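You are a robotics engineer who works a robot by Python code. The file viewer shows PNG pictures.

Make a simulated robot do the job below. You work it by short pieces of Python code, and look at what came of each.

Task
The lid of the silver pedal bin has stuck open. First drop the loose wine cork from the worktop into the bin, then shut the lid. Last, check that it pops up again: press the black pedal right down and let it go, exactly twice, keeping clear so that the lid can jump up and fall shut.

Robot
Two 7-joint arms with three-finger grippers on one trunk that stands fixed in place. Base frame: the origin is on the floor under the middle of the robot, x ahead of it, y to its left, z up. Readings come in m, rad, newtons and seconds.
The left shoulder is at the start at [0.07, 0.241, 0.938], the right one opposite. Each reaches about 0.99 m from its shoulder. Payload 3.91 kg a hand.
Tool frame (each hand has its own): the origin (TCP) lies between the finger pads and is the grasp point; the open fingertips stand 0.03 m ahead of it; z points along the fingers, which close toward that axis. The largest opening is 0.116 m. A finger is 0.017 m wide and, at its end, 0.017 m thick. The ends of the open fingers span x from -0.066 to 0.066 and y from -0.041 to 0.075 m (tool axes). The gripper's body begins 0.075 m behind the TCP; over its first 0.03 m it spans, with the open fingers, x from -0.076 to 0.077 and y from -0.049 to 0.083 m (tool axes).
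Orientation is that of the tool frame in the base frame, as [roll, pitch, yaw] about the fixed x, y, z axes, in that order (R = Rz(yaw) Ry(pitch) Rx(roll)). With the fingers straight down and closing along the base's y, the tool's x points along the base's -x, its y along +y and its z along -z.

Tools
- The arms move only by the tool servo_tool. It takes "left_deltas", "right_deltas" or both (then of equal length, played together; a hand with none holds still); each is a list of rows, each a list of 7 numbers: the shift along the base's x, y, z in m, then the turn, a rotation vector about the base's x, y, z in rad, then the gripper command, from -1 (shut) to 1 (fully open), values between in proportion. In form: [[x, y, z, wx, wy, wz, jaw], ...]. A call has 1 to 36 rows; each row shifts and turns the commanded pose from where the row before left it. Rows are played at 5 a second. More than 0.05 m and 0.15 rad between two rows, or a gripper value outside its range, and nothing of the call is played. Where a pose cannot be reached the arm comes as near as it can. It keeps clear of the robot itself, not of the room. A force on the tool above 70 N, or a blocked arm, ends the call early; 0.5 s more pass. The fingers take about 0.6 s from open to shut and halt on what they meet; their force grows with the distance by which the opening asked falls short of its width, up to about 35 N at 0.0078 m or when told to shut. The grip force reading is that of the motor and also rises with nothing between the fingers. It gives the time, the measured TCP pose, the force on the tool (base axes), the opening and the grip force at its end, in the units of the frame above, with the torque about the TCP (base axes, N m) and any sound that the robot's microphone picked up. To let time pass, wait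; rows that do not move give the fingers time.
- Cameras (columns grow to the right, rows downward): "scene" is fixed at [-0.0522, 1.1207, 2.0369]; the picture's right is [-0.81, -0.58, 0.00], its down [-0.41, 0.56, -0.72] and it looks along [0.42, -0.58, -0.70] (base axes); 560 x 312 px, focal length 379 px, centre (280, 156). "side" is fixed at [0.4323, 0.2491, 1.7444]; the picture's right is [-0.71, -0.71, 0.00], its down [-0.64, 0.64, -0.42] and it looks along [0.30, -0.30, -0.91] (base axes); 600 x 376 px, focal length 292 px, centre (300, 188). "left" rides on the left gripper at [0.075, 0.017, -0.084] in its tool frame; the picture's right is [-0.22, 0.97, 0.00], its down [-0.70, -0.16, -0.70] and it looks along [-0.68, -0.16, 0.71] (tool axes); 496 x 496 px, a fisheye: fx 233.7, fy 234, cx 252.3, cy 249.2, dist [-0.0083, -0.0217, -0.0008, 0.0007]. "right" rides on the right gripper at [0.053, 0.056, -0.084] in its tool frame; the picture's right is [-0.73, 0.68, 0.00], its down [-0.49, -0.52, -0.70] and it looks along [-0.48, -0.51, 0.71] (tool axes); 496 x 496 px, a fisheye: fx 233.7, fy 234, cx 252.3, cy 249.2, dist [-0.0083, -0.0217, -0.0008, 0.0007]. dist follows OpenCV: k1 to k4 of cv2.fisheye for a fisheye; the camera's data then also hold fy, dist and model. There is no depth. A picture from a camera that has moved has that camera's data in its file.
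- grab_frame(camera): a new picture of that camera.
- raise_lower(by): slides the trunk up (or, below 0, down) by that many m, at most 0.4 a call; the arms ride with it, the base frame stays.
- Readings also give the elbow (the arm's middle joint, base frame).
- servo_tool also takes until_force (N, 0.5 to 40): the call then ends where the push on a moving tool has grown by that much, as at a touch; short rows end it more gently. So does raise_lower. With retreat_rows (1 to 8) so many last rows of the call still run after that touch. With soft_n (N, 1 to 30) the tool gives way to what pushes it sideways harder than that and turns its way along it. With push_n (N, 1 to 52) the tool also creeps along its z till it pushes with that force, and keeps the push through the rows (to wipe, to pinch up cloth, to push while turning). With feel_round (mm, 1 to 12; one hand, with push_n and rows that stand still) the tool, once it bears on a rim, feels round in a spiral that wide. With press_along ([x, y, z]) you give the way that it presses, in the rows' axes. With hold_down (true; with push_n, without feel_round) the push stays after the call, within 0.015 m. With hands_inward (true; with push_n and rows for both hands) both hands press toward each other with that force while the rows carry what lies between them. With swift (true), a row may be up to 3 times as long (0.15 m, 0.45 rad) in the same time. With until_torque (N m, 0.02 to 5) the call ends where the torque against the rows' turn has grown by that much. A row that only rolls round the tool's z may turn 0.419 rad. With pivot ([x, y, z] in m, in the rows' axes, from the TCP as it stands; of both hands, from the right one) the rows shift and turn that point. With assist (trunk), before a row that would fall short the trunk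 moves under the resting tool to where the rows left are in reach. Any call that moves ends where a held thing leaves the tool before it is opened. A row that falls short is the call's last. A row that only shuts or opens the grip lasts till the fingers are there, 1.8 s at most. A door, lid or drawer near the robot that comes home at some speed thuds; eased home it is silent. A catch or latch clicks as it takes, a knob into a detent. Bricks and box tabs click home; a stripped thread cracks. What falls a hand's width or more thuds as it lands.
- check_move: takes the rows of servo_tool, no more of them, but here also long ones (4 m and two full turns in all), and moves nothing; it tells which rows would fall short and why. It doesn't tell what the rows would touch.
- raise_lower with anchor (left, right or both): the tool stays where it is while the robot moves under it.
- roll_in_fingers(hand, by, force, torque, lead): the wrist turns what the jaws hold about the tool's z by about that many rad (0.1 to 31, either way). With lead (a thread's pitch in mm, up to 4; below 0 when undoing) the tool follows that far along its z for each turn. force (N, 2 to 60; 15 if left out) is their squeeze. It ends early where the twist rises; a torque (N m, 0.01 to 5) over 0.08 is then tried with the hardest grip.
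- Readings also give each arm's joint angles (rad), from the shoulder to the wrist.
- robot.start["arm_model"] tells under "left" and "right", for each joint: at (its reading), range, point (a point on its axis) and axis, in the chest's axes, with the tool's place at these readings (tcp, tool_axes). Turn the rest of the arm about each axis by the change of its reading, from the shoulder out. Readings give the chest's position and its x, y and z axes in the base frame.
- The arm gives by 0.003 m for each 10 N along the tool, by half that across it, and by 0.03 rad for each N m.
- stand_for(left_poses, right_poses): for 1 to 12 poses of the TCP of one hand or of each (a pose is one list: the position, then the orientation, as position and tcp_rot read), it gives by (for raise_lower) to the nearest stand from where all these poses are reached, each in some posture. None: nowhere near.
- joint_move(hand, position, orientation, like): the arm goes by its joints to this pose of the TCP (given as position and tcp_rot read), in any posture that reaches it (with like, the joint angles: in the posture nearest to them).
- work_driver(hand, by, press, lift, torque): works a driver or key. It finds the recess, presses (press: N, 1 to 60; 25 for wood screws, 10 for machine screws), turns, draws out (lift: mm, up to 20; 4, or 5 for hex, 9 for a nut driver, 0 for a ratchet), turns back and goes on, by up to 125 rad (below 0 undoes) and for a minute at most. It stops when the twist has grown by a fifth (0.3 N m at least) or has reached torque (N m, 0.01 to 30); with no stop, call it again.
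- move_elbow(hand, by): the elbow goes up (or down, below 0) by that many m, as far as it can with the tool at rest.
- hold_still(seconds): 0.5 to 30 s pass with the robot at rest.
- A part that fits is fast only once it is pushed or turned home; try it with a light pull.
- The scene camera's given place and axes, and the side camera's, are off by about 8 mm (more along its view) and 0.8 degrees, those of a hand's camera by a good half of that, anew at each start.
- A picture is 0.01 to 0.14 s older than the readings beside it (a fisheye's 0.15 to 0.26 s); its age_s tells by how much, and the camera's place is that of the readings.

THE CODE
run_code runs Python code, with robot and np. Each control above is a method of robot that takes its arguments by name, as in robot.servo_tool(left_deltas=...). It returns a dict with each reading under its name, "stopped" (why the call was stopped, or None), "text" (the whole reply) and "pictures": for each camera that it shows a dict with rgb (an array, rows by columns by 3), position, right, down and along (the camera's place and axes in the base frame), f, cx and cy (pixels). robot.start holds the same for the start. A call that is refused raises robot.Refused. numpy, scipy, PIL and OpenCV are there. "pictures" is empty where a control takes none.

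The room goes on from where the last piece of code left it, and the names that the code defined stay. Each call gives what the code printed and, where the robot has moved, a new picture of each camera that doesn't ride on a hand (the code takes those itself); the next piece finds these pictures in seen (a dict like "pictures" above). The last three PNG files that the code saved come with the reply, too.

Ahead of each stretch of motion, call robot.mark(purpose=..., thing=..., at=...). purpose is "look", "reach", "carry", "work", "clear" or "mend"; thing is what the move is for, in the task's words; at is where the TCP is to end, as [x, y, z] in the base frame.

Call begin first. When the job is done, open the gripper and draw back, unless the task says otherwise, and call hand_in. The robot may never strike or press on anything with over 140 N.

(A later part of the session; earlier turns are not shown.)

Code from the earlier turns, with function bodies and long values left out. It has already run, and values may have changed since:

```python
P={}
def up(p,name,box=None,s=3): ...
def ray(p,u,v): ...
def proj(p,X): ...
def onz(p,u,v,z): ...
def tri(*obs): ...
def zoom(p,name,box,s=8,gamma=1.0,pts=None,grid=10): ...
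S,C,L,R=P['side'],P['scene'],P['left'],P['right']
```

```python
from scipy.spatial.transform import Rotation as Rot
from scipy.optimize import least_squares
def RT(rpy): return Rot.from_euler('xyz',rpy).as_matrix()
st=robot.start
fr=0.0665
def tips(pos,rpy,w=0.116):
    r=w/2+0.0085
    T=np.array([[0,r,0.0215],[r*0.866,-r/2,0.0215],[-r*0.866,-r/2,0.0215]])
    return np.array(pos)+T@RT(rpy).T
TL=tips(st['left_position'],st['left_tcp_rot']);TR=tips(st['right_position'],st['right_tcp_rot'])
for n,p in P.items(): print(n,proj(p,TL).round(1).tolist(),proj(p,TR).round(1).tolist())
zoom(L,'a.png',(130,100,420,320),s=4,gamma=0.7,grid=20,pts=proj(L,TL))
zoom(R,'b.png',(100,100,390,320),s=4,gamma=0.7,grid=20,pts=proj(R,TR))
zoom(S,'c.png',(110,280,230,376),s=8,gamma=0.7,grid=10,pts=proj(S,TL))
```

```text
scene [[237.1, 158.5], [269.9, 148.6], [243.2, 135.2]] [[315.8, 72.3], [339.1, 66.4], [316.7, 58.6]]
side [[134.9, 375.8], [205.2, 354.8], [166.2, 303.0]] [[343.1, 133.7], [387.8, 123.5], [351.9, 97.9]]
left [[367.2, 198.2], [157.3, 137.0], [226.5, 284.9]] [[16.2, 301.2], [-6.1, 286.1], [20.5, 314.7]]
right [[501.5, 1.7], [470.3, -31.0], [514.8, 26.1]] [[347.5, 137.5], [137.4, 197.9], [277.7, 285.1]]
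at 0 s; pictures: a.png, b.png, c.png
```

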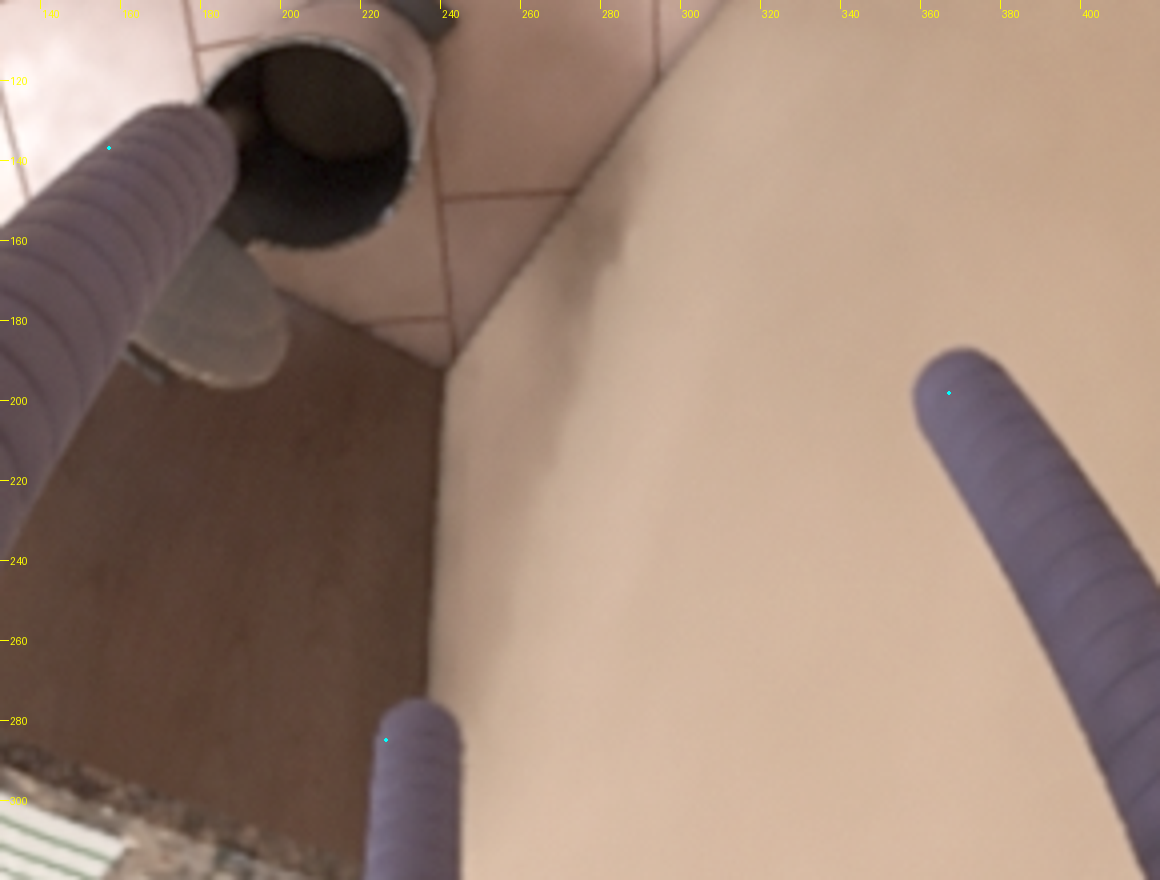

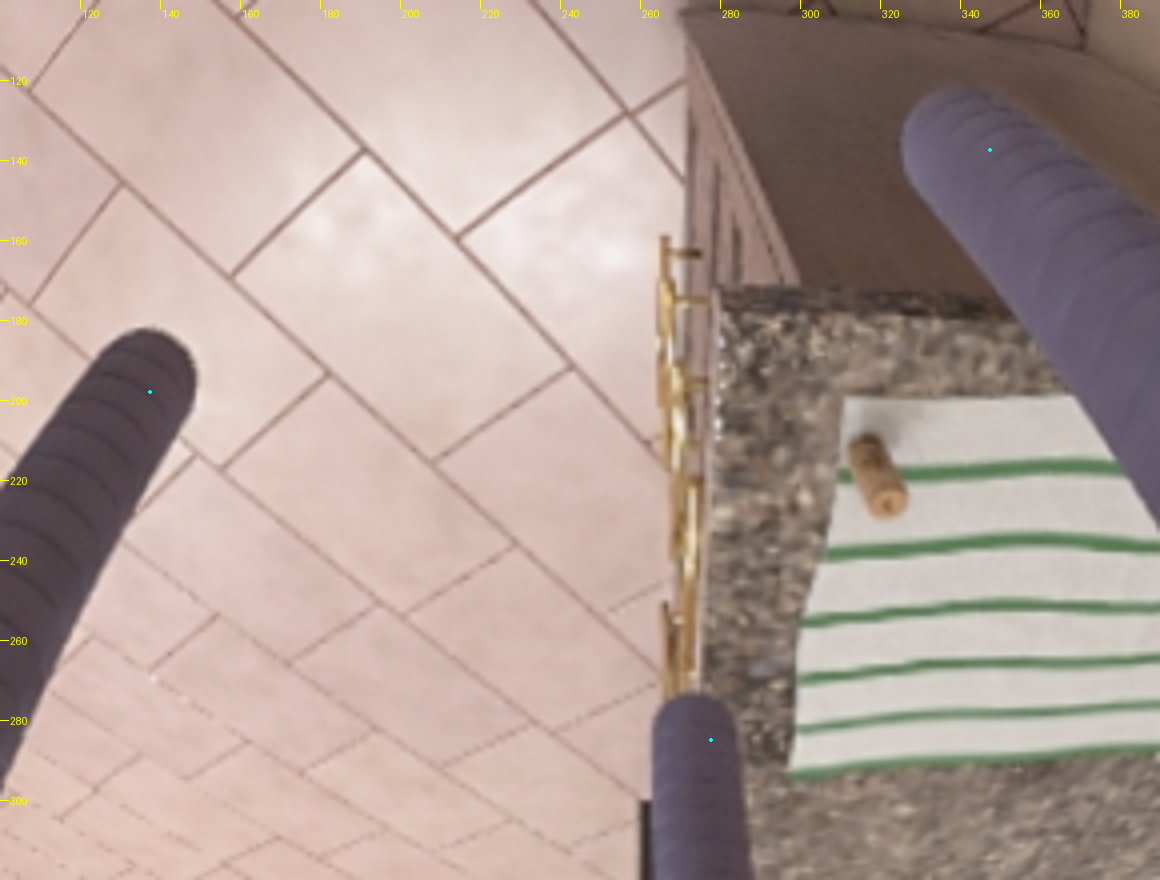

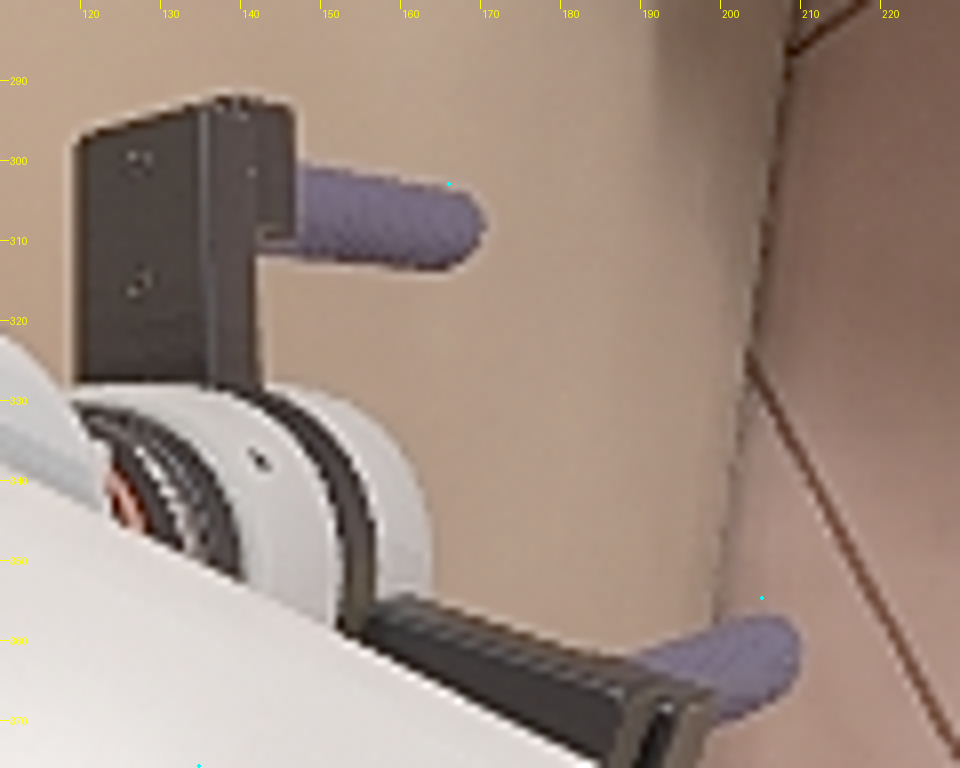

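```python
P['left']['tcp']=(st['left_position'],st['left_tcp_rot']);P['right']['tcp']=(st['right_position'],st['right_tcp_rot'])
for n in P: P[n]['name']=n
def corr(p,x):
    # x: rotvec and shift in camera's own axes
    M=np.stack([p['right'],p['down'],p['along']],1)
    U,_,Vt=np.linalg.svd(M);M=U@Vt
    M2=M@Rot.from_rotvec(x[:3]).as_matrix()
    q=dict(p);q['right'],q['down'],q['along']=M2.T;q['position']=np.array(p['position'])+M@x[3:6]
    return q
S,C,L,R=P['side'],P['scene'],P['left'],P['right']
floor={
'F1':[(S,368.2,263.2),(C,353.6,234.6),(L,125,101.3),(R,200.8,66.5)],
'F2':[(S,326.8,295.4),(C,321.6,265.4),(L,173.5,87.5),(R,250.8,33)],
'F3':[(S,309.4,273.4),(C,301.6,249.8),(L,179,112.5),(R,271,53)],
'F4':[(S,320,203.6),(C,299.8,195.4),(R,257,128.5)],
'F5':[(S,406.6,234),(L,87,116.5),(R,159.3,104)],
'F6':[(S,377,199.8),(C,349,185.6),(L,96.5,153.3),(R,191,137.3)],
'F7':[(S,356.8,179),(C,327.8,172.4),(R,214.3,159.5)],
'F8':[(S,283.6,339.8),(C,289.4,306.6),(L,232.3,71)],
'F9':[(S,238.4,266.6),(C,233.6,254.2),(L,240.5,149.8),(R,348.9,67.9)],
'F10':[(S,223.2,239),(C,215,234.8),(L,242.8,179.3),(R,364.8,97.5)],
'W':[(S,216.7,225.7),(L,241.5,192.3),(R,371,112),(C,207,224.4)]}
free={
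'corktop':[(S,309.5,117.3),(R,321.8,225.8),(C,289.5,87.5)],
'corkbot':[(S,309.5,124.5),(R,316.5,212.8)],
'counter':[(S,330.8,143),(R,279.8,178)],
'p1':[(S,254.3,312),(C,257,286.2),(L,244.5,105)],'p2':[(S,270.3,317),(C,273.7,287.2),(L,233,94.3)],
'p3':[(S,257.5,303),(C,258,278.3),(L,238.5,111)],'p4':[(S,273,307.5),(C,274.3,279),(L,227,100)],
'slot1':[(S,393.4,308.2),(C,380,245.4),(L,114,62.5),(R,177,18.8)],
'slot2':[(S,360,350.2),(C,359.6,279.2),(L,161,37.5)]}
known=[(S,345.5,135.8,TR[0]),(S,390.5,125.8,TR[1]),(C,316.7,73.2,TR[0]),(C,340,67,TR[1]),
(C,238.8,160,TL[0]),(C,271.8,149.7,TL[1]),(C,244.8,136.5,TL[2]),(S,165.5,308.4,TL[2]),(S,204.8,362,TL[1]),
(L,371.5,200.3,TL[0]),(L,173,142,TL[1]),(L,234.5,285.5,TL[2]),(R,342,138.3,TR[0]),(R,136,195.3,TR[1]),(R,273.7,284,TR[2])]
names=['scene','side','left','right']
def BA(floor,free,known,verbose=True):
    x0=[np.zeros(24)]+[tri(*o)[0][:2] for o in floor.values()]+[tri(*o)[0] for o in free.values()]
    x0=np.concatenate(x0)
    def res(x):
        cx={n:x[6*i:6*i+6] for i,n in enumerate(names)};r=[];cache={}
        def cp(p):
            if id(p) not in cache: cache[id(p)]=corr(p,cx[p['name']])
            return cache[id(p)]
        for n in names:
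            s=1 if n in('scene','side') else 0.6
            r+=list(cx[n][:3]/(0.012*s))+list(cx[n][3:]/(np.array([0.007,0.007,0.012])*s))
        k=24
        for o in floor.values():
            X=np.r_[x[k:k+2],0];k+=2
            for p,u,v in o: r+=list((proj(cp(p),X)[0]-[u,v])/0.4)
        for o in free.values():
            X=x[k:k+3];k+=3
            for p,u,v in o: r+=list((proj(cp(p),X)[0]-[u,v])/0.6)
        for p,u,v,X in known: r+=list((proj(cp(p),X)[0]-[u,v])/(0.7 if p['name'] in('scene','side') else 2.0))
        return np.array(r)
    s=least_squares(res,x0,loss='soft_l1')
    x=s.x;CX={n:x[6*i:6*i+6] for i,n in enumerate(names)};k=24;out={}
    for n in floor: out[n]=np.r_[x[k:k+2],0];k+=2
    for n in free: out[n]=x[k:k+3];k+=3
    if verbose:
        print('rms',np.sqrt(np.mean(res(x)**2)),'max',np.abs(res(x)).max())
        for n in names: print(n,CX[n].round(4))
        for n in out: print(n,out[n].round(4))
        print(res(x)[-2*len(known):].round(1))
    return CX,out
CX,X=BA(floor,free,known)
```

```text
rms 0.4938522510446795 max 1.6270344916437551
scene [ 0.0052 -0.0006  0.0052 -0.0053  0.003   0.0028]
side [ 0.0072  0.0015 -0.0022 -0.0049 -0.0016  0.0099]
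left [ 0.0115 -0.0003  0.0085 -0.0062  0.0011 -0.006 ]
right [-0.0015  0.0068 -0.0024  0.0013  0.0007 -0.0018]
F1 [ 0.3921 -0.2782  0.    ]
F2 [0.4453 0.026  0.    ]
F3 [0.599  0.0078 0.    ]
F4 [ 0.8518 -0.3532  0.    ]
F5 [ 0.3399 -0.5806  0.    ]
F6 [ 0.611  -0.6328  0.    ]
F7 [ 0.8013 -0.6562  0.    ]
F8 [0.4572 0.3472 0.    ]
F9 [0.9181 0.2731 0.    ]
F10 [1.1088 0.235  0.    ]
W [1.2024 0.2085 0.    ]
corktop [ 0.8664 -0.2264  0.9512]
corkbot [ 0.8657 -0.2275  0.9115]
counter [ 0.7673 -0.2319  0.8965]
p1 [0.6627 0.3652 0.0318]
p2 [0.5841 0.3211 0.0391]
p3 [0.6861 0.3246 0.033 ]
p4 [0.6079 0.281  0.0428]
slot1 [ 0.1853 -0.1218  0.2562]
slot2 [0.1852 0.1236 0.2577]
[-0.1  0.1  0.1 -0.1  0.2  0.2  0.1  0.5  0.1 -0.3 -0.2  0.  -0.1 -0.
 -0.4 -0.   0.3 -0.1 -0.3  0.2 -0.3 -0.   0.6 -0.1  0.2 -0.5 -0.3  0.8
  0.2 -0.2]
at 0 s; pictures: none, as the robot has not moved
```

```python
def cc(p,name=None):
    return corr(p,CX[name or p['name']])
S2,C2,L2,R2=[cc(p) for p in (S,C,L,R)]
def zp(box,s,pts): return [(box[0]+x/s,box[1]+y/s) for x,y in pts]
rimS=zp((220,210),9,[(188,580),(205,680),(260,760),(340,808),(420,818),(520,790),(600,715),(648,630),(655,540),(625,445),(570,380),(330,355),(250,420),(205,490)])
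rimC=zp((225,165),8,[(163,510),(172,570),(205,612),(295,660),(370,662),(450,628),(514,550),(517,490),(480,420),(245,398),(190,445)])
rimL=zp((150,80),8,[(250,355),(330,270),(445,237),(545,260),(635,338),(668,420),(662,510),(618,595),(540,645),(460,660)])
rimR=zp((275,5),9,[(240,280),(265,190),(340,125),(450,105),(560,118),(660,175),(735,250),(780,340),(783,430),(740,515),(660,562),(310,455),(258,365)])
def fitcirc(obs,f,x0):
    t=np.linspace(0,2*np.pi,1440)
    def res(x):
        Pts=f(x,t);r=[]
        for p,pts in obs:
            uv=proj(p,Pts)
            for q in pts:
                d=np.linalg.norm(uv-q,axis=1);i=d.argmin()
                tg=uv[(i+1)%len(t)]-uv[i-1];n=np.array([-tg[1],tg[0]])/np.linalg.norm(tg)
                r.append((q-uv[i])@n)
        return np.array(r)
    s=least_squares(res,x0,diff_step=1e-4,loss='soft_l1');return s.x,np.sqrt(np.mean(s.fun**2))
rimf=lambda x,t: np.stack([x[0]+x[3]*np.cos(t),x[1]+x[3]*np.sin(t),x[2]+0*t],1)
rim,e=fitcirc([(S2,rimS),(C2,rimC),(L2,rimL),(R2,rimR)],rimf,[0.71,0.19,0.32,0.12]);print(rim,e)
lidS=zp((220,210),9,[(243,160),(270,225),(350,285),(420,318),(560,350),(660,352),(720,325),(680,272),(580,210),(450,160),(360,140),(290,140)])
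lidC=zp((225,165),8,[(175,215),(200,285),(280,343),(360,360),(450,350),(520,305),(547,240),(525,180),(440,115),(350,97),(260,115),(200,160)])
lidL=zp((150,80),8,[(110,835),(180,888),(250,920),(330,935),(395,900),(418,830),(395,745),(335,665),(280,618)])
lidR=zp((275,5),9,[(838,737),(760,668),(640,600),(540,560),(420,510)])
def lidf(x,t):
    yaw,a=x[4],x[5]
    f=np.array([np.cos(yaw),np.sin(yaw),0]);s=np.array([-np.sin(yaw),np.cos(yaw),0])
    u=f*np.cos(a)+np.array([0,0,1.])*np.sin(a)
    return x[:3]+x[3]*(np.outer(np.cos(t),u)+np.outer(np.sin(t),s))
lid,e=fitcirc([(S2,lidS),(C2,lidC),(L2,lidL),(R2,lidR)],lidf,np.array([0.78,0.07,0.45,0.125,2.08,1.6]));print(lid,np.degrees(lid[4:]),e)
pc=(X['p1']+X['p2']+X['p3']+X['p4'])/4;print(pc,np.degrees(np.arctan2(*(pc-rim[:3])[1::-1])),np.linalg.norm((pc-rim[:3])[:2]))
print('tab',tri((C2,270.3,174.5),(S2,271,224.5),(L2,165.8,192.3)))
print('hinge',tri((C2,270,209.7),(S2,274,247)))
t=np.linspace(0,2*np.pi,60)
M=np.r_[rimf(rim,t),lidf(lid,t)]
zoom(S,'a.png',(220,210,320,330),s=8,gamma=0.7,pts=proj(S2,M))
zoom(C,'b.png',(225,165,315,300),s=7,gamma=0.7,pts=proj(C2,M))
zoom(R,'c.png',(275,5,385,115),s=8,gamma=0.7,pts=proj(R2,M))
```

```text
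[0.70880375 0.19271867 0.34434513 0.12026141] 0.40065724804340846
[0.77503957 0.07880117 0.47320237 0.12450863 2.07340469 1.6408786 ] [118.79733774  94.01541848] 0.5740121028123932
[0.63519728 0.32296425 0.03665589] 119.47235613891625 0.1496055533145145
tab (array([0.7853, 0.0642, 0.6113]), [0.0046, 0.0009, 0.0052])
hinge (array([0.7707, 0.0887, 0.3533]), [0.0001, 0.0001])
at 0 s; pictures: a.png, b.png, c.png
```

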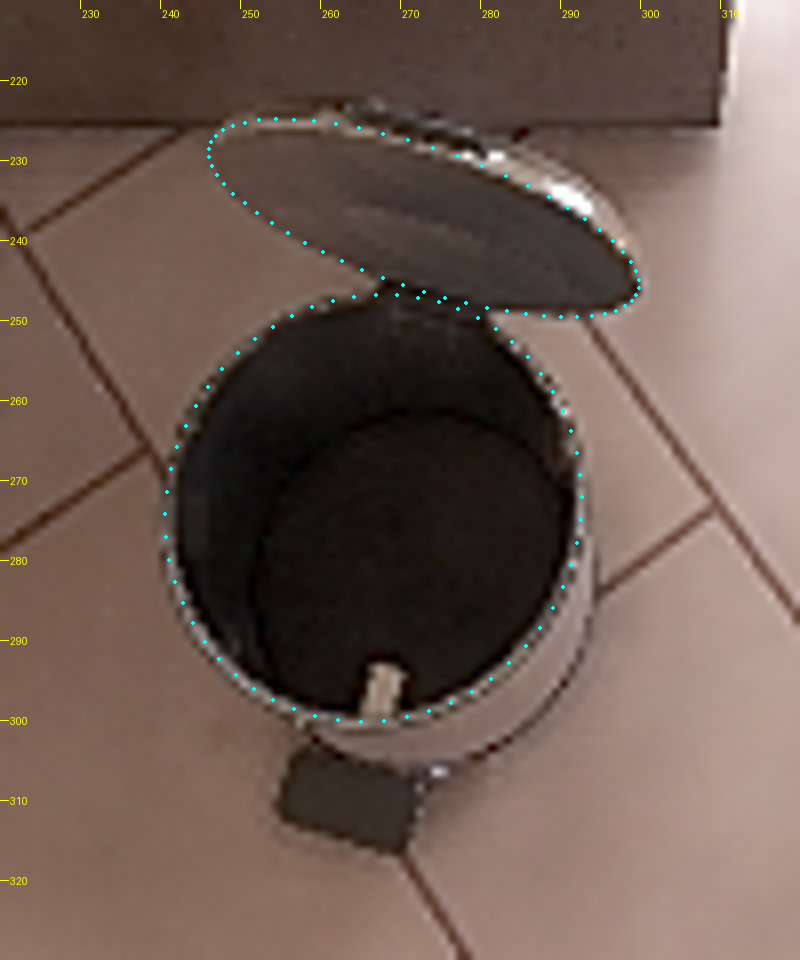

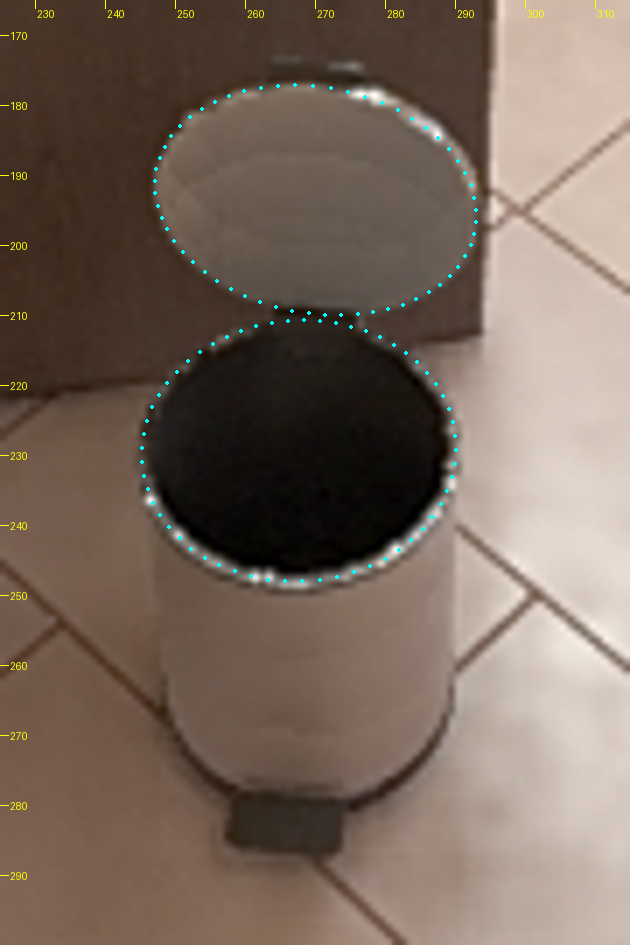

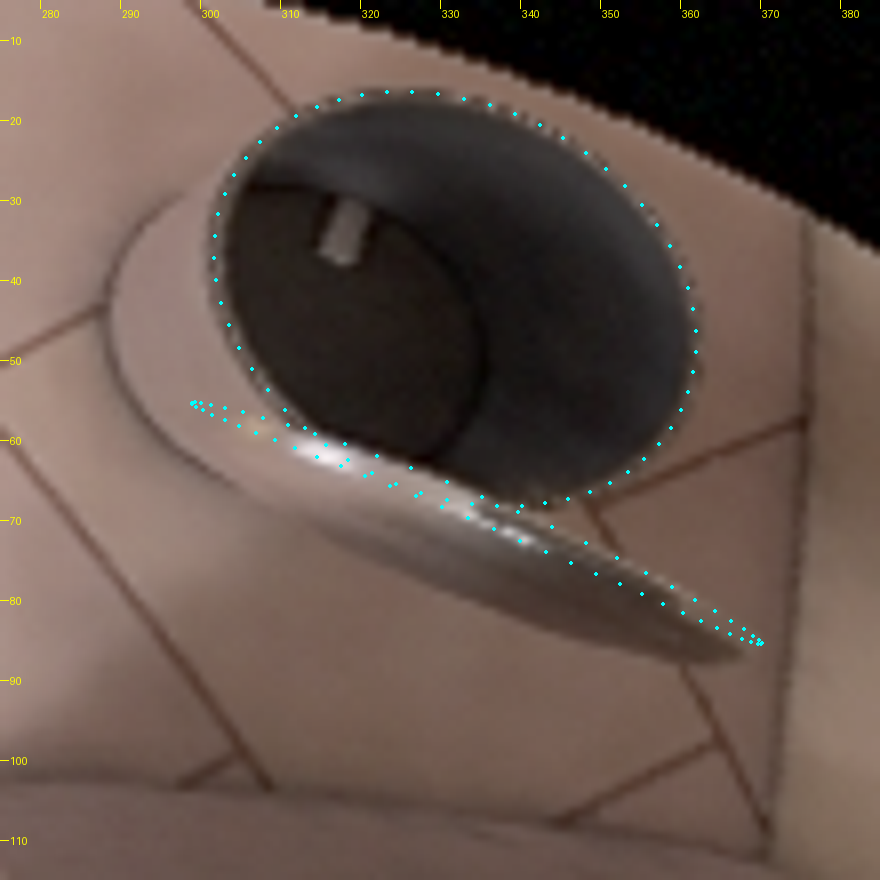

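```python
from scipy.interpolate import CubicSpline, PchipInterpolator
from scipy.spatial.transform import Slerp
state=dict(robot.start)
def upd(r):
    state.update({k:v for k,v in r.items() if k not in('pictures','text')}); return r
def pose(h): return np.array(state[h+'_position']),RT(state[h+'_tcp_rot'])
R0=np.diag([-1.,1,-1])
def Rz(a): return Rot.from_euler('z',a,degrees=True).as_matrix()
def Ry(a): return Rot.from_euler('y',a,degrees=True).as_matrix()
def ori(az,tilt,spin):
    # fingers lean toward azimuth az by tilt from straight down; spin = total turn about vertical from start pose
    return Rz(az)@Ry(-tilt)@Rz(spin-az)@R0
def rpy(M): return Rot.from_matrix(M).as_euler('xyz').tolist()
def jaw(w): return float(np.clip(2*w/0.116-1,-1,1))
def path(way,n=None,vmax=0.04,wmax=0.11,ease=True):
    # way: list of (pos,R,jaw); smooth curve through them
    Ps=np.array([w[0] for w in way]);Rs=Rot.from_matrix([w[1] for w in way]);J=np.array([w[2] for w in way])
    d=np.maximum(np.linalg.norm(np.diff(Ps,axis=0),axis=1)/vmax,(Rs[1:]*Rs[:-1].inv()).magnitude()/wmax)
    d=np.maximum(d,1e-3);s=np.r_[0,np.cumsum(d)]
    f=PchipInterpolator(s,Ps) if len(way)>2 else (lambda t: Ps[0]+np.outer(t/s[-1],Ps[1]-Ps[0]))
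    if n is None: n=int(np.ceil(s[-1]))+(2 if ease else 0)
    v=np.ones(n)
    if ease and n>=5: v[0]=v[-1]=0.3;v[1]=v[-2]=0.7
    t=np.r_[0,np.cumsum(v)];t=np.clip(t/t[-1]*s[-1],0,s[-1])
    p=f(t);r=Slerp(s,Rs)(t);j=np.interp(t,s,J)
    rows=np.c_[np.diff(p,axis=0),(r[1:]*r[:-1].inv()).as_rotvec(),j[1:]]
    return rows.tolist()
def lim(rows):
    a=np.array(rows);return len(a),np.linalg.norm(a[:,:3],axis=1).max().round(4),np.linalg.norm(a[:,3:6],axis=1).max().round(3)
def show(r):
    print(r['text'])
Rg=ori(0,20,30);print(Rg.round(3))
cork=np.array([0.866,-0.227,0.946])
pre=cork-Rg[:,2]*0.065
p0,Rr=pose('right')
rows1=path([(p0,Rr,1),(pre,Rg,jaw(0.055))]);print(lim(rows1))
rows2=path([(pre,Rg,jaw(0.055)),(cork,Rg,jaw(0.05))],vmax=0.02)
print(robot.check_move(right_deltas=rows1+rows2)['text'])
print('cloth',tri((S2,313,131.5),(R2,311,199)),tri((S2,312.5,109.7),(R2,305.5,238.8)),tri((S2,312.5,98.8),(R2,300.3,255.5)))
```

```text
[[-0.814 -0.47   0.342]
 [-0.5    0.866  0.   ]
 [-0.296 -0.171 -0.94 ]]
(9, np.float64(0.0376), np.float64(0.09))
every row is in reach
cloth (array([ 0.8392, -0.2184,  0.9039]), [0.0014, 0.0014]) (array([ 0.9079, -0.2868,  0.9055]), [0.0004, 0.0004]) (array([ 0.9511, -0.3327,  0.8933]), [0.001, 0.001])
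at 0 s; pictures: scene, side
```

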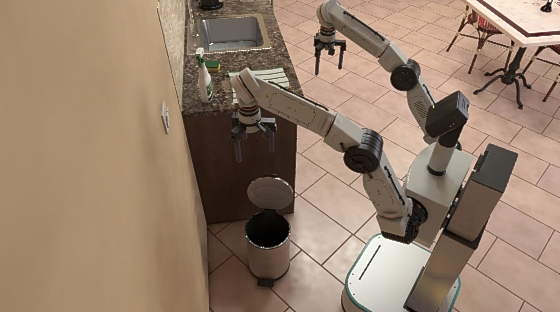

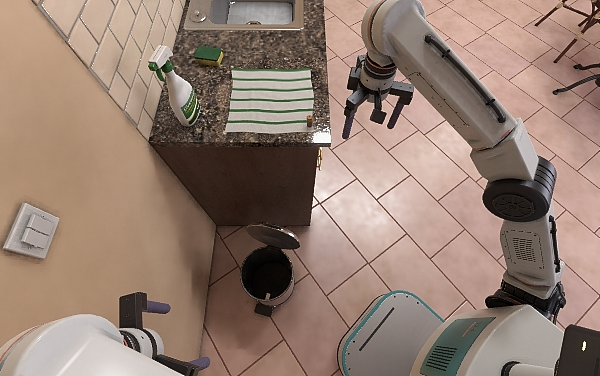

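```python
yaw=np.radians(119.3);F=np.array([np.cos(yaw),np.sin(yaw),0]);H=np.array([np.sin(yaw),-np.cos(yaw),0]);Z=np.array([0,0,1.])
binc=np.array([0.709,0.193,0.344]);hinge=np.array([0.770,0.086,0.35]);ped=np.array([0.635,0.323,0.037])
Rd=ori(32,28,62)
drop=np.r_[binc[:2]+0.012*F[:2]-0.012*H[:2],0.365]
print(drop)
print(robot.stand_for(right_poses=[list(drop)+rpy(Rd)])['text'])
for tilt in(30,40):
  for az in(-61,-45,-30):
    Rp=ori(az,tilt,az)
    print(tilt,az,robot.stand_for(left_poses=[list(ped+[0,0,-0.0]-0.03*Rp[:,2])+rpy(Rp)])['text'])
lift=cork+np.array([-0.025,0.012,0.06])
mid=np.array([0.72,-0.05,0.97]);above=drop+[0,0,0.36]
rows3=path([(cork,Rg,-1),(lift,Rg,-1),(mid,ori(15,24,45),-1),(above,Rd,-1)]);print(lim(rows3))
print(robot.check_move(right_deltas=rows1+rows2+rows3)['text'])
```

```text
[0.69266258 0.19759224 0.365     ]
by: -0.3
30 -61 by: -0.4
30 -45 by: -0.4
30 -30 by: -0.3
40 -61 by: -0.4
40 -45 by: -0.4
40 -30 by: -0.3
(18, np.float64(0.0467), np.float64(0.051))
every row is in reach
at 0 s; pictures: scene, side
```

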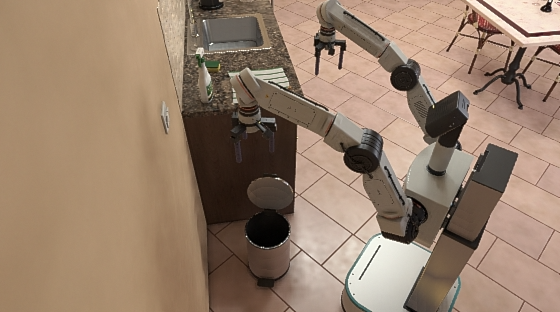

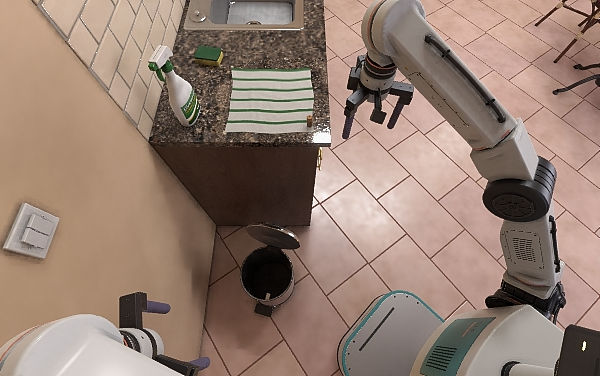

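```python
robot.mark(purpose='reach',thing='wine cork',at=cork.tolist())
r=upd(robot.servo_tool(right_deltas=rows1));show(r)
def grab(c):
    p=robot.grab_frame(camera=c)['pictures'][c];p['name']=c;return p
Rb=grab('right');Rb2=cc(Rb)
zoom(Rb,'a.png',(0,0,496,496),s=2,grid=50,pts=proj(Rb2,[X['corktop'],X['corkbot']]))
u=proj(Rb2,X['corktop'])[0].astype(int);print(u,proj(Rb2,X['corkbot']))
zoom(Rb,'b.png',(u[0]-60,u[1]-70,u[0]+60,u[1]+50),s=8,pts=proj(Rb2,[X['corktop'],X['corkbot']]))
```

```text
time_s: 3.0
left_position: [0.5705, 0.4271, 1.2009]
left_tcp_rot: [-3.141, -0.001, 3.141]
left_wrist_force: [0.8, -0.1, -0.1]
left_torque: [-0.03, -0.03, 0.0]
left_gripper_width: 0.116
left_finger_force: 0.0
left_joint angles: [2.789, 0.171, -0.25, 0.845, 0.881, -2.459, 0.634]
left_elbow: [0.224, 0.3133, 1.2647]
right_position: [0.8404, -0.2279, 1.0083]
right_tcp_rot: [-2.958, 0.305, -2.593]
right_wrist_force: [0.0, 0.0, -0.1]
right_torque: [-0.01, 0.0, 0.0]
right_gripper_width: 0.0553
right_finger_force: 0.1
right_joint angles: [2.272, 0.023, 0.129, 0.607, 0.326, -1.564, -0.005]
right_elbow: [0.3733, -0.243, 1.1517]
right joints allow a turn about the tool's z of: [3.142, -3.142]
trunk travel left (down, up): [-0.475, 0.365]
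chest position: [0.0047, 0.0017, 0.9379]
chest axes: [[1.0, 0.0, -0.0044], [0.0, 1.0, -0.0007], [0.0044, 0.0007, 1.0]]
[250 184] [[244.48002756 149.48667486]]
at 3 s; pictures: scene, side, a.png, b.png
```

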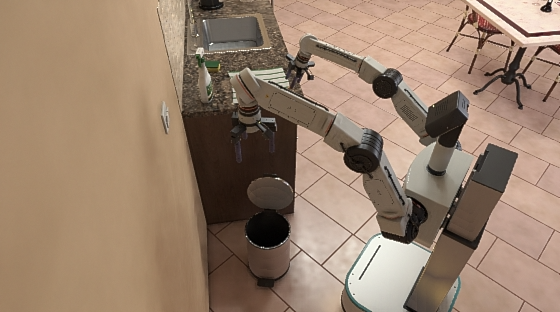

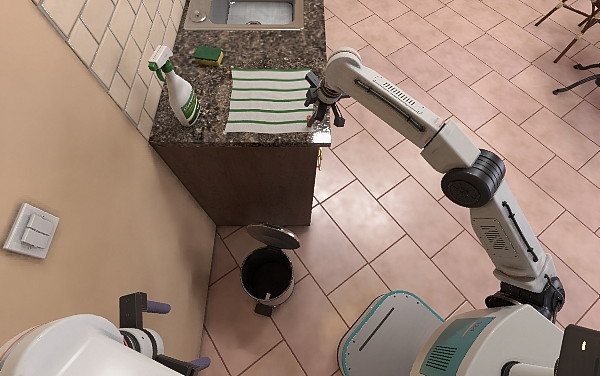

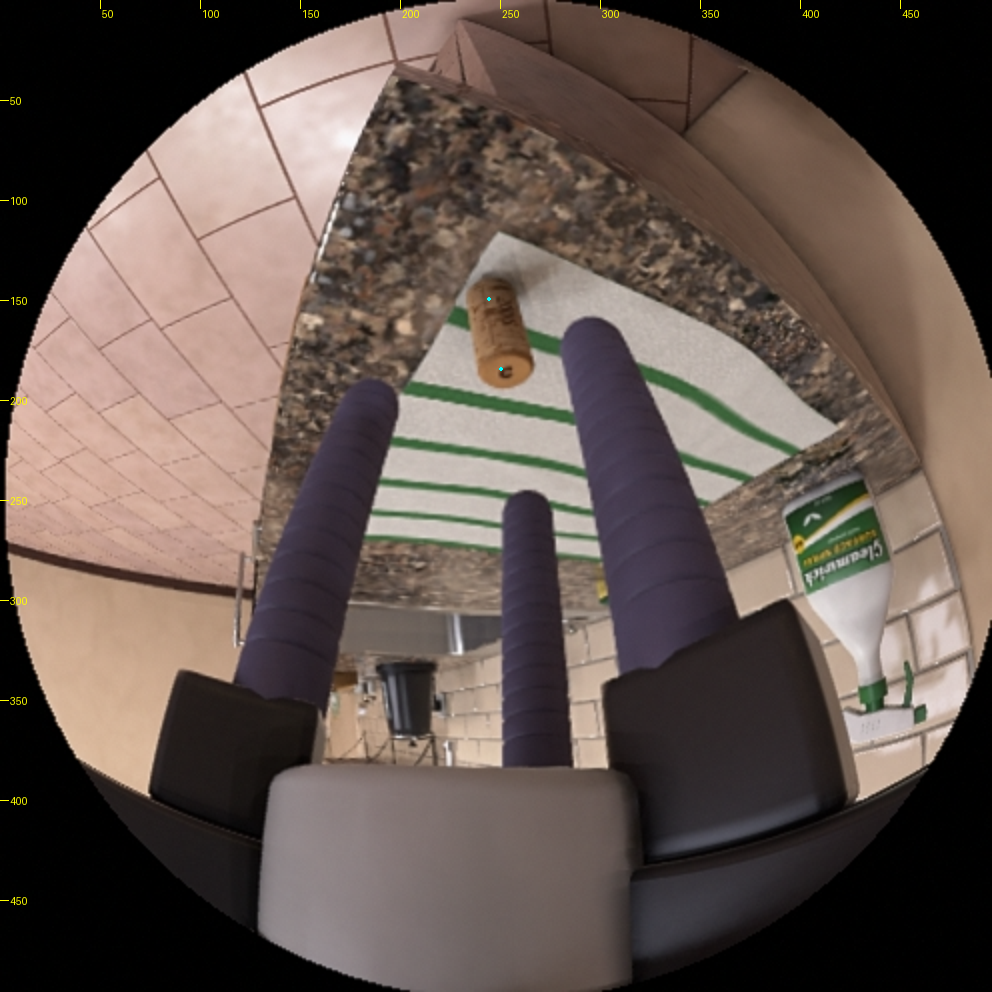

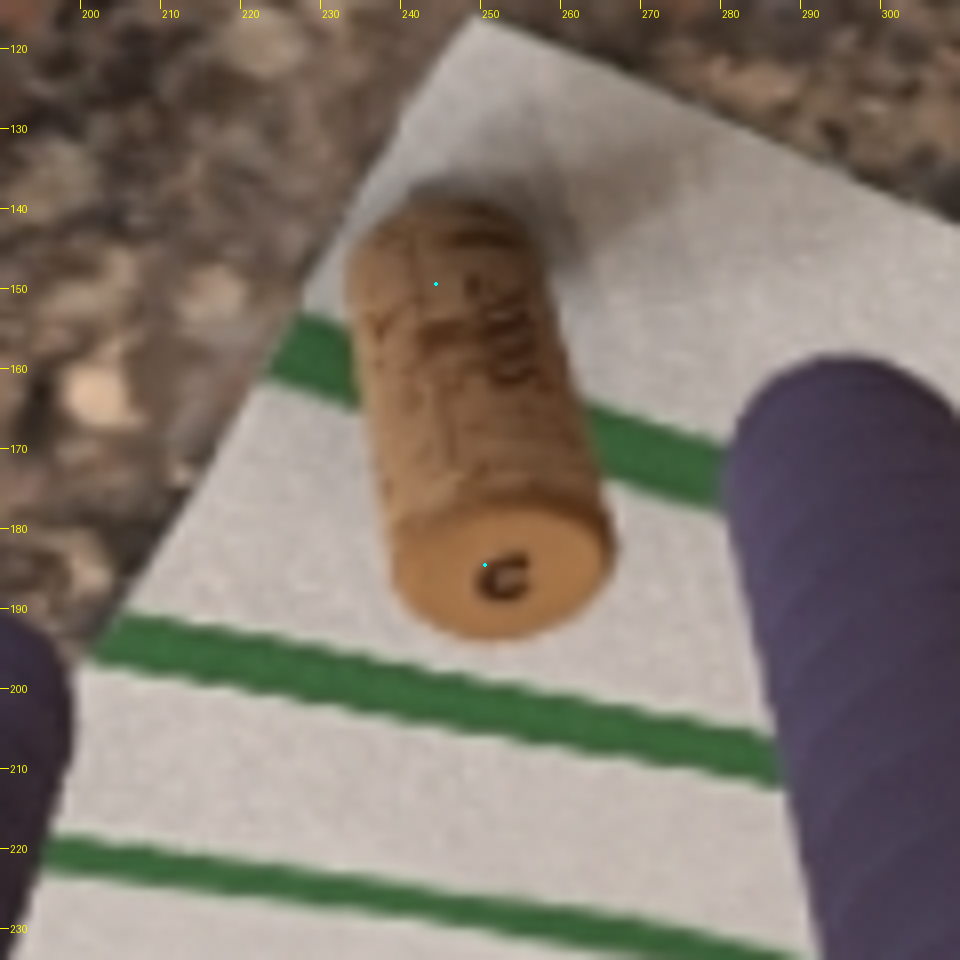

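```python
ct=tri((Rb2,252.6,185.8),(R2,321.8,225.8),(S2,309.5,117.3),(C2,289.5,87.5));print(ct)
print(tri((Rb2,245.7,148.5),(R2,316.5,212.8),(S2,309.5,124.5)))
print('cloth',tri((Rb2,249.3,115.7),(S2,313,131.5),(R2,311,199)),tri((Rb2,225.3,157),(R2,309,218.5)),tri((Rb2,202.7,193.7),(S2,312.5,109.7),(R2,305.5,238.8)))
print('dia',28/234*np.linalg.norm(ct[0]-Rb2['position']))
```

```text
(array([ 0.8655, -0.2255,  0.9525]), [0.0009, 0.0006, 0.0002, 0.001])
(array([ 0.8648, -0.2267,  0.9127]), [0.0008, 0.0004, 0.0008])
cloth (array([ 0.8361, -0.2156,  0.9094]), [0.0011, 0.0017, 0.0019]) (array([ 0.8475, -0.2381,  0.9361]), [0.0002, 0.0002]) (array([ 0.9059, -0.2848,  0.9088]), [0.0008, 0.0004, 0.001])
dia 0.02000092165184351
at 3 s; pictures: none, as the robot has not moved
```

```python
cork=np.array([0.861,-0.226,0.950])
p0,Rr=pose('right')
rows=path([(p0,Rr,jaw(0.055)),(cork,Rg,jaw(0.05))],n=5)
rows+=[[0,0,0,0,0,0,jaw(w)] for w in (0.036,0.024,0.015,0.015)]
robot.mark(purpose='reach',thing='wine cork',at=cork.tolist())
r=upd(robot.servo_tool(right_deltas=rows));show(r)
Rb=grab('right');zoom(Rb,'a.png',(0,0,496,496),s=2,grid=50)
```

```text
time_s: 5.8
left_position: [0.5707, 0.427, 1.2008]
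left_tcp_rot: [-3.141, -0.001, 3.141]
left_wrist_force: [0.1, 0.1, -0.6]
left_mean force: [-0.22, -0.18, -0.1]
left_torque: [-0.02, -0.03, 0.01]
left_gripper_width: 0.116
left_finger_force: 0.1
left_joint angles: [2.789, 0.171, -0.25, 0.845, 0.881, -2.459, 0.634]
left_elbow: [0.224, 0.3133, 1.2647]
right_position: [0.8628, -0.2268, 0.9509]
right_tcp_rot: [-2.959, 0.291, -2.583]
right_wrist_force: [0.9, 1.0, 0.3]
right_mean force: [0.22, -0.14, 0.12]
right_torque: [-0.02, -0.01, 0.03]
right_gripper_width: 0.0224
right_finger_force: 29.1
right_joint angles: [2.176, 0.019, 0.12, 0.581, 0.302, -1.485, -0.047]
right_elbow: [0.3912, -0.2449, 1.1198]
right joints allow a turn about the tool's z of: [3.142, -3.142]
trunk travel left (down, up): [-0.475, 0.365]
chest position: [0.0041, 0.0003, 0.9359]
chest axes: [[1.0, 0.0, -0.0045], [0.0, 1.0, -0.0006], [0.0045, 0.0006, 1.0]]
at 6 s; pictures: scene, side, a.png
```

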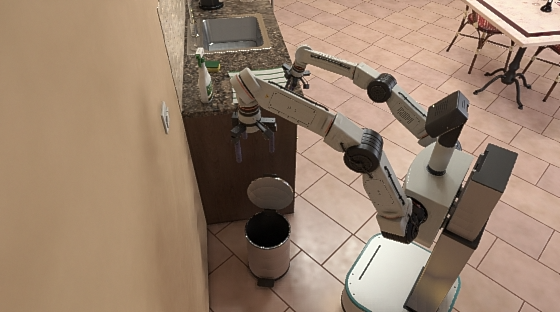

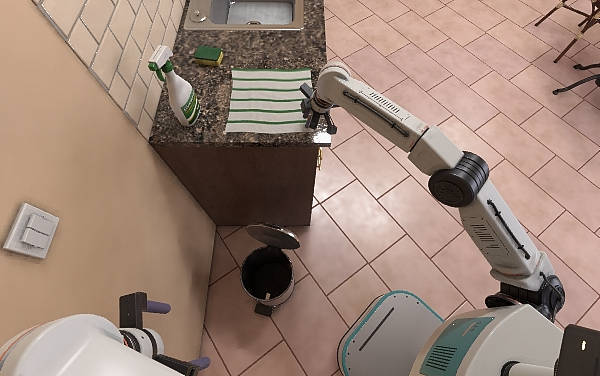

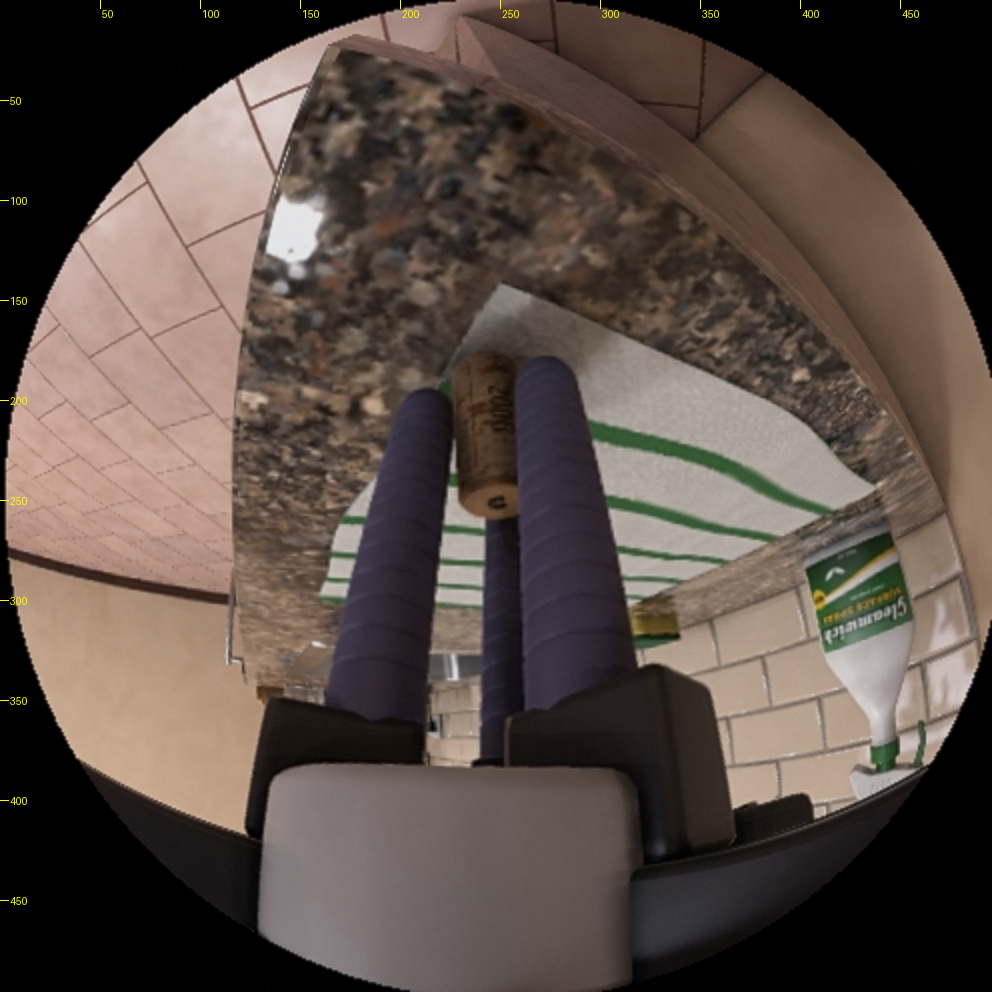

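```python
g=jaw(0.015)
p0,Rr=pose('right')
above=drop+[0,0,0.40]
lift=p0+np.array([-0.018,0.006,0.05])
mid=np.array([0.73,-0.06,0.975])
rows=path([(p0,Rr,g),(lift,Rg,g),(mid,ori(14,24,44),g),(above,Rd,g)]);print(lim(rows))
c=robot.check_move(right_deltas=rows);print(c['text'])
if 'every row' in c['text']:
    robot.mark(purpose='carry',thing='wine cork',at=drop.tolist())
    r=upd(robot.servo_tool(right_deltas=rows));show(r)
    Rb=grab('right');Rb2=cc(Rb);zoom(Rb,'a.png',(0,0,496,496),s=2,grid=50,gamma=0.8,pts=proj(Rb2,M))
```

```text
(17, np.float64(0.0477), np.float64(0.05))
every row is in reach
time_s: 10.4
left_position: [0.5707, 0.4275, 1.2006]
left_tcp_rot: [-3.141, -0.001, 3.141]
left_wrist_force: [0.4, 0.7, 1.0]
left_torque: [0.0, 0.0, 0.0]
left_gripper_width: 0.116
left_finger_force: 0.0
left_joint angles: [2.787, 0.169, -0.25, 0.845, 0.88, -2.457, 0.634]
left_elbow: [0.2252, 0.3119, 1.2667]
right_position: [0.6934, 0.1963, 0.7616]
right_tcp_rot: [-2.89, 0.422, -2.012]
right_wrist_force: [-0.1, 0.6, -0.5]
right_torque: [0.03, -0.01, -0.01]
right_gripper_width: 0.0224
right_finger_force: 29.6
right_joint angles: [2.26, -0.305, 0.635, 1.264, -0.429, -0.651, 0.089]
right_elbow: [0.3547, -0.1141, 1.1398]
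right joints allow a turn about the tool's z of: [0.0, -3.491]
trunk travel left (down, up): [-0.475, 0.365]
chest position: [0.0039, 0.0019, 0.9373]
chest axes: [[1.0, 0.0, -0.0041], [0.0, 1.0, -0.0019], [0.0041, 0.0019, 1.0]]
at 10 s; pictures: scene, side, a.png
```

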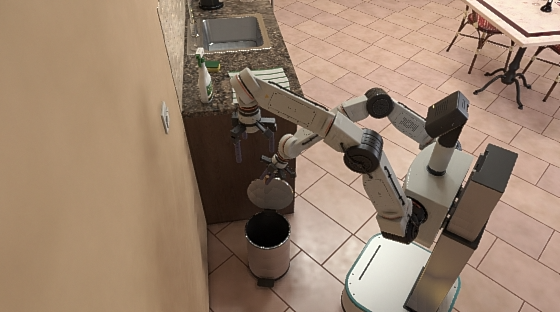

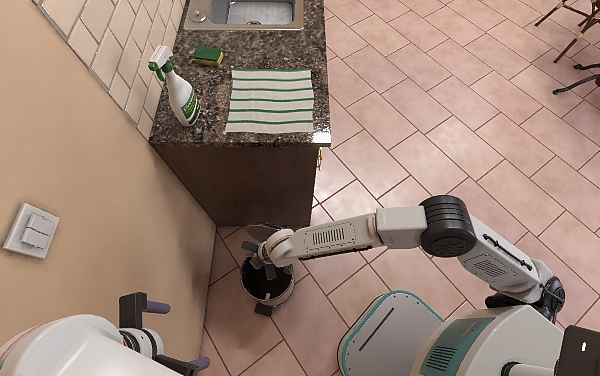

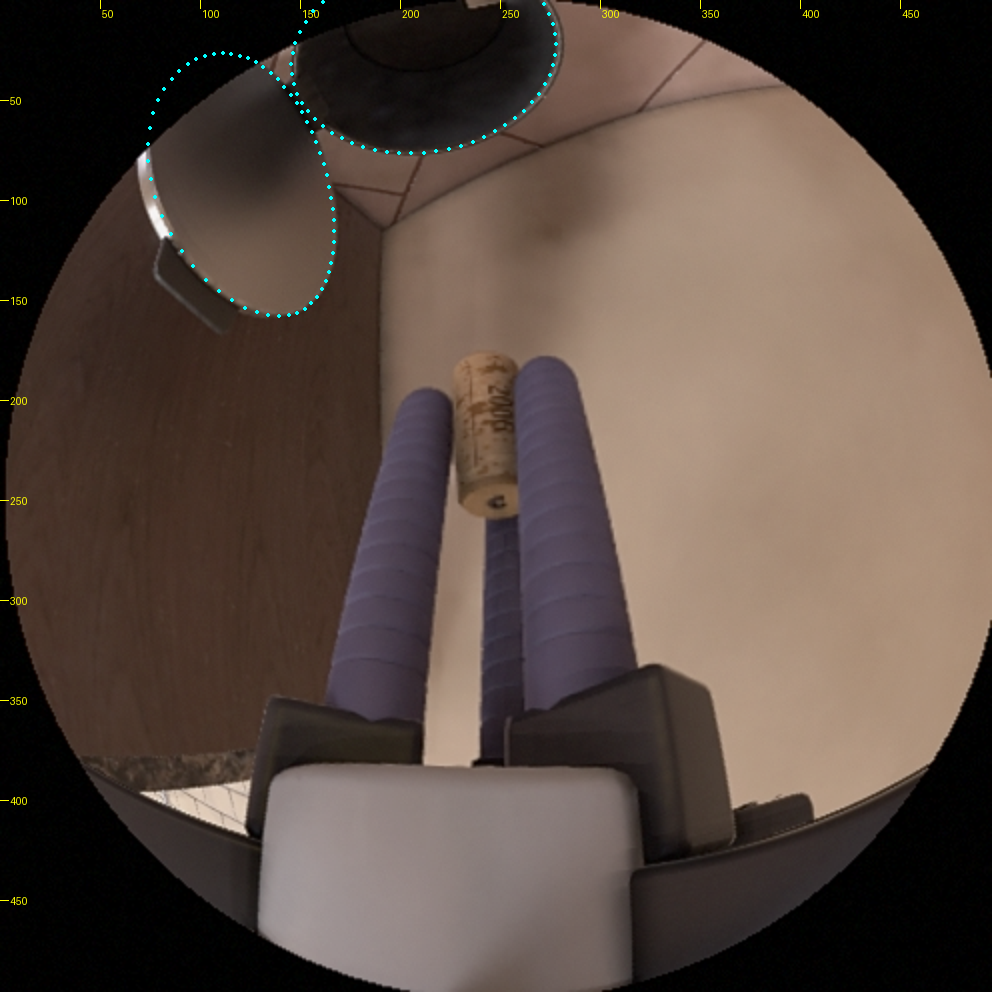

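```python
robot.mark(purpose='carry',thing='wine cork',at=[0.693,0.196,0.362])
r=upd(robot.raise_lower(by=-0.4));show(r)
Rb=grab('right');Rb2=cc(Rb);zoom(Rb,'a.png',(0,0,496,496),s=2,grid=50,gamma=0.8,pts=proj(Rb2,M))
Lb=grab('left');Lb2=cc(Lb);zoom(Lb,'b.png',(0,0,496,496),s=2,grid=50,gamma=0.8,pts=proj(Lb2,np.r_[M,[X[k] for k in('p1','p2','p3','p4')]]))
```

```text
time_s: 16.0
left_position: [0.5697, 0.4273, 0.8004]
left_tcp_rot: [-3.141, 0.0, 3.141]
left_wrist_force: [0.3, -1.0, 0.3]
left_torque: [0.0, -0.01, 0.0]
left_gripper_width: 0.116
left_finger_force: 0.1
left_joint angles: [2.78, 0.171, -0.251, 0.833, 0.888, -2.464, 0.639]
left_elbow: [0.2293, 0.3105, 0.8655]
right_position: [0.6908, 0.1961, 0.3631]
right_tcp_rot: [-2.89, 0.422, -2.012]
right_wrist_force: [0.2, -0.1, -0.3]
right_torque: [0.02, -0.01, 0.02]
right_gripper_width: 0.0224
right_finger_force: 28.5
right_joint angles: [2.257, -0.298, 0.646, 1.262, -0.445, -0.66, 0.101]
right_elbow: [0.3566, -0.1121, 0.7386]
trunk travel left (down, up): [-0.075, 0.765]
chest position: [0.0013, 0.0014, 0.5382]
chest axes: [[1.0, 0.0, -0.004], [0.0, 1.0, -0.0018], [0.004, 0.0018, 1.0]]
at 16 s; pictures: scene, side, a.png, b.png
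```

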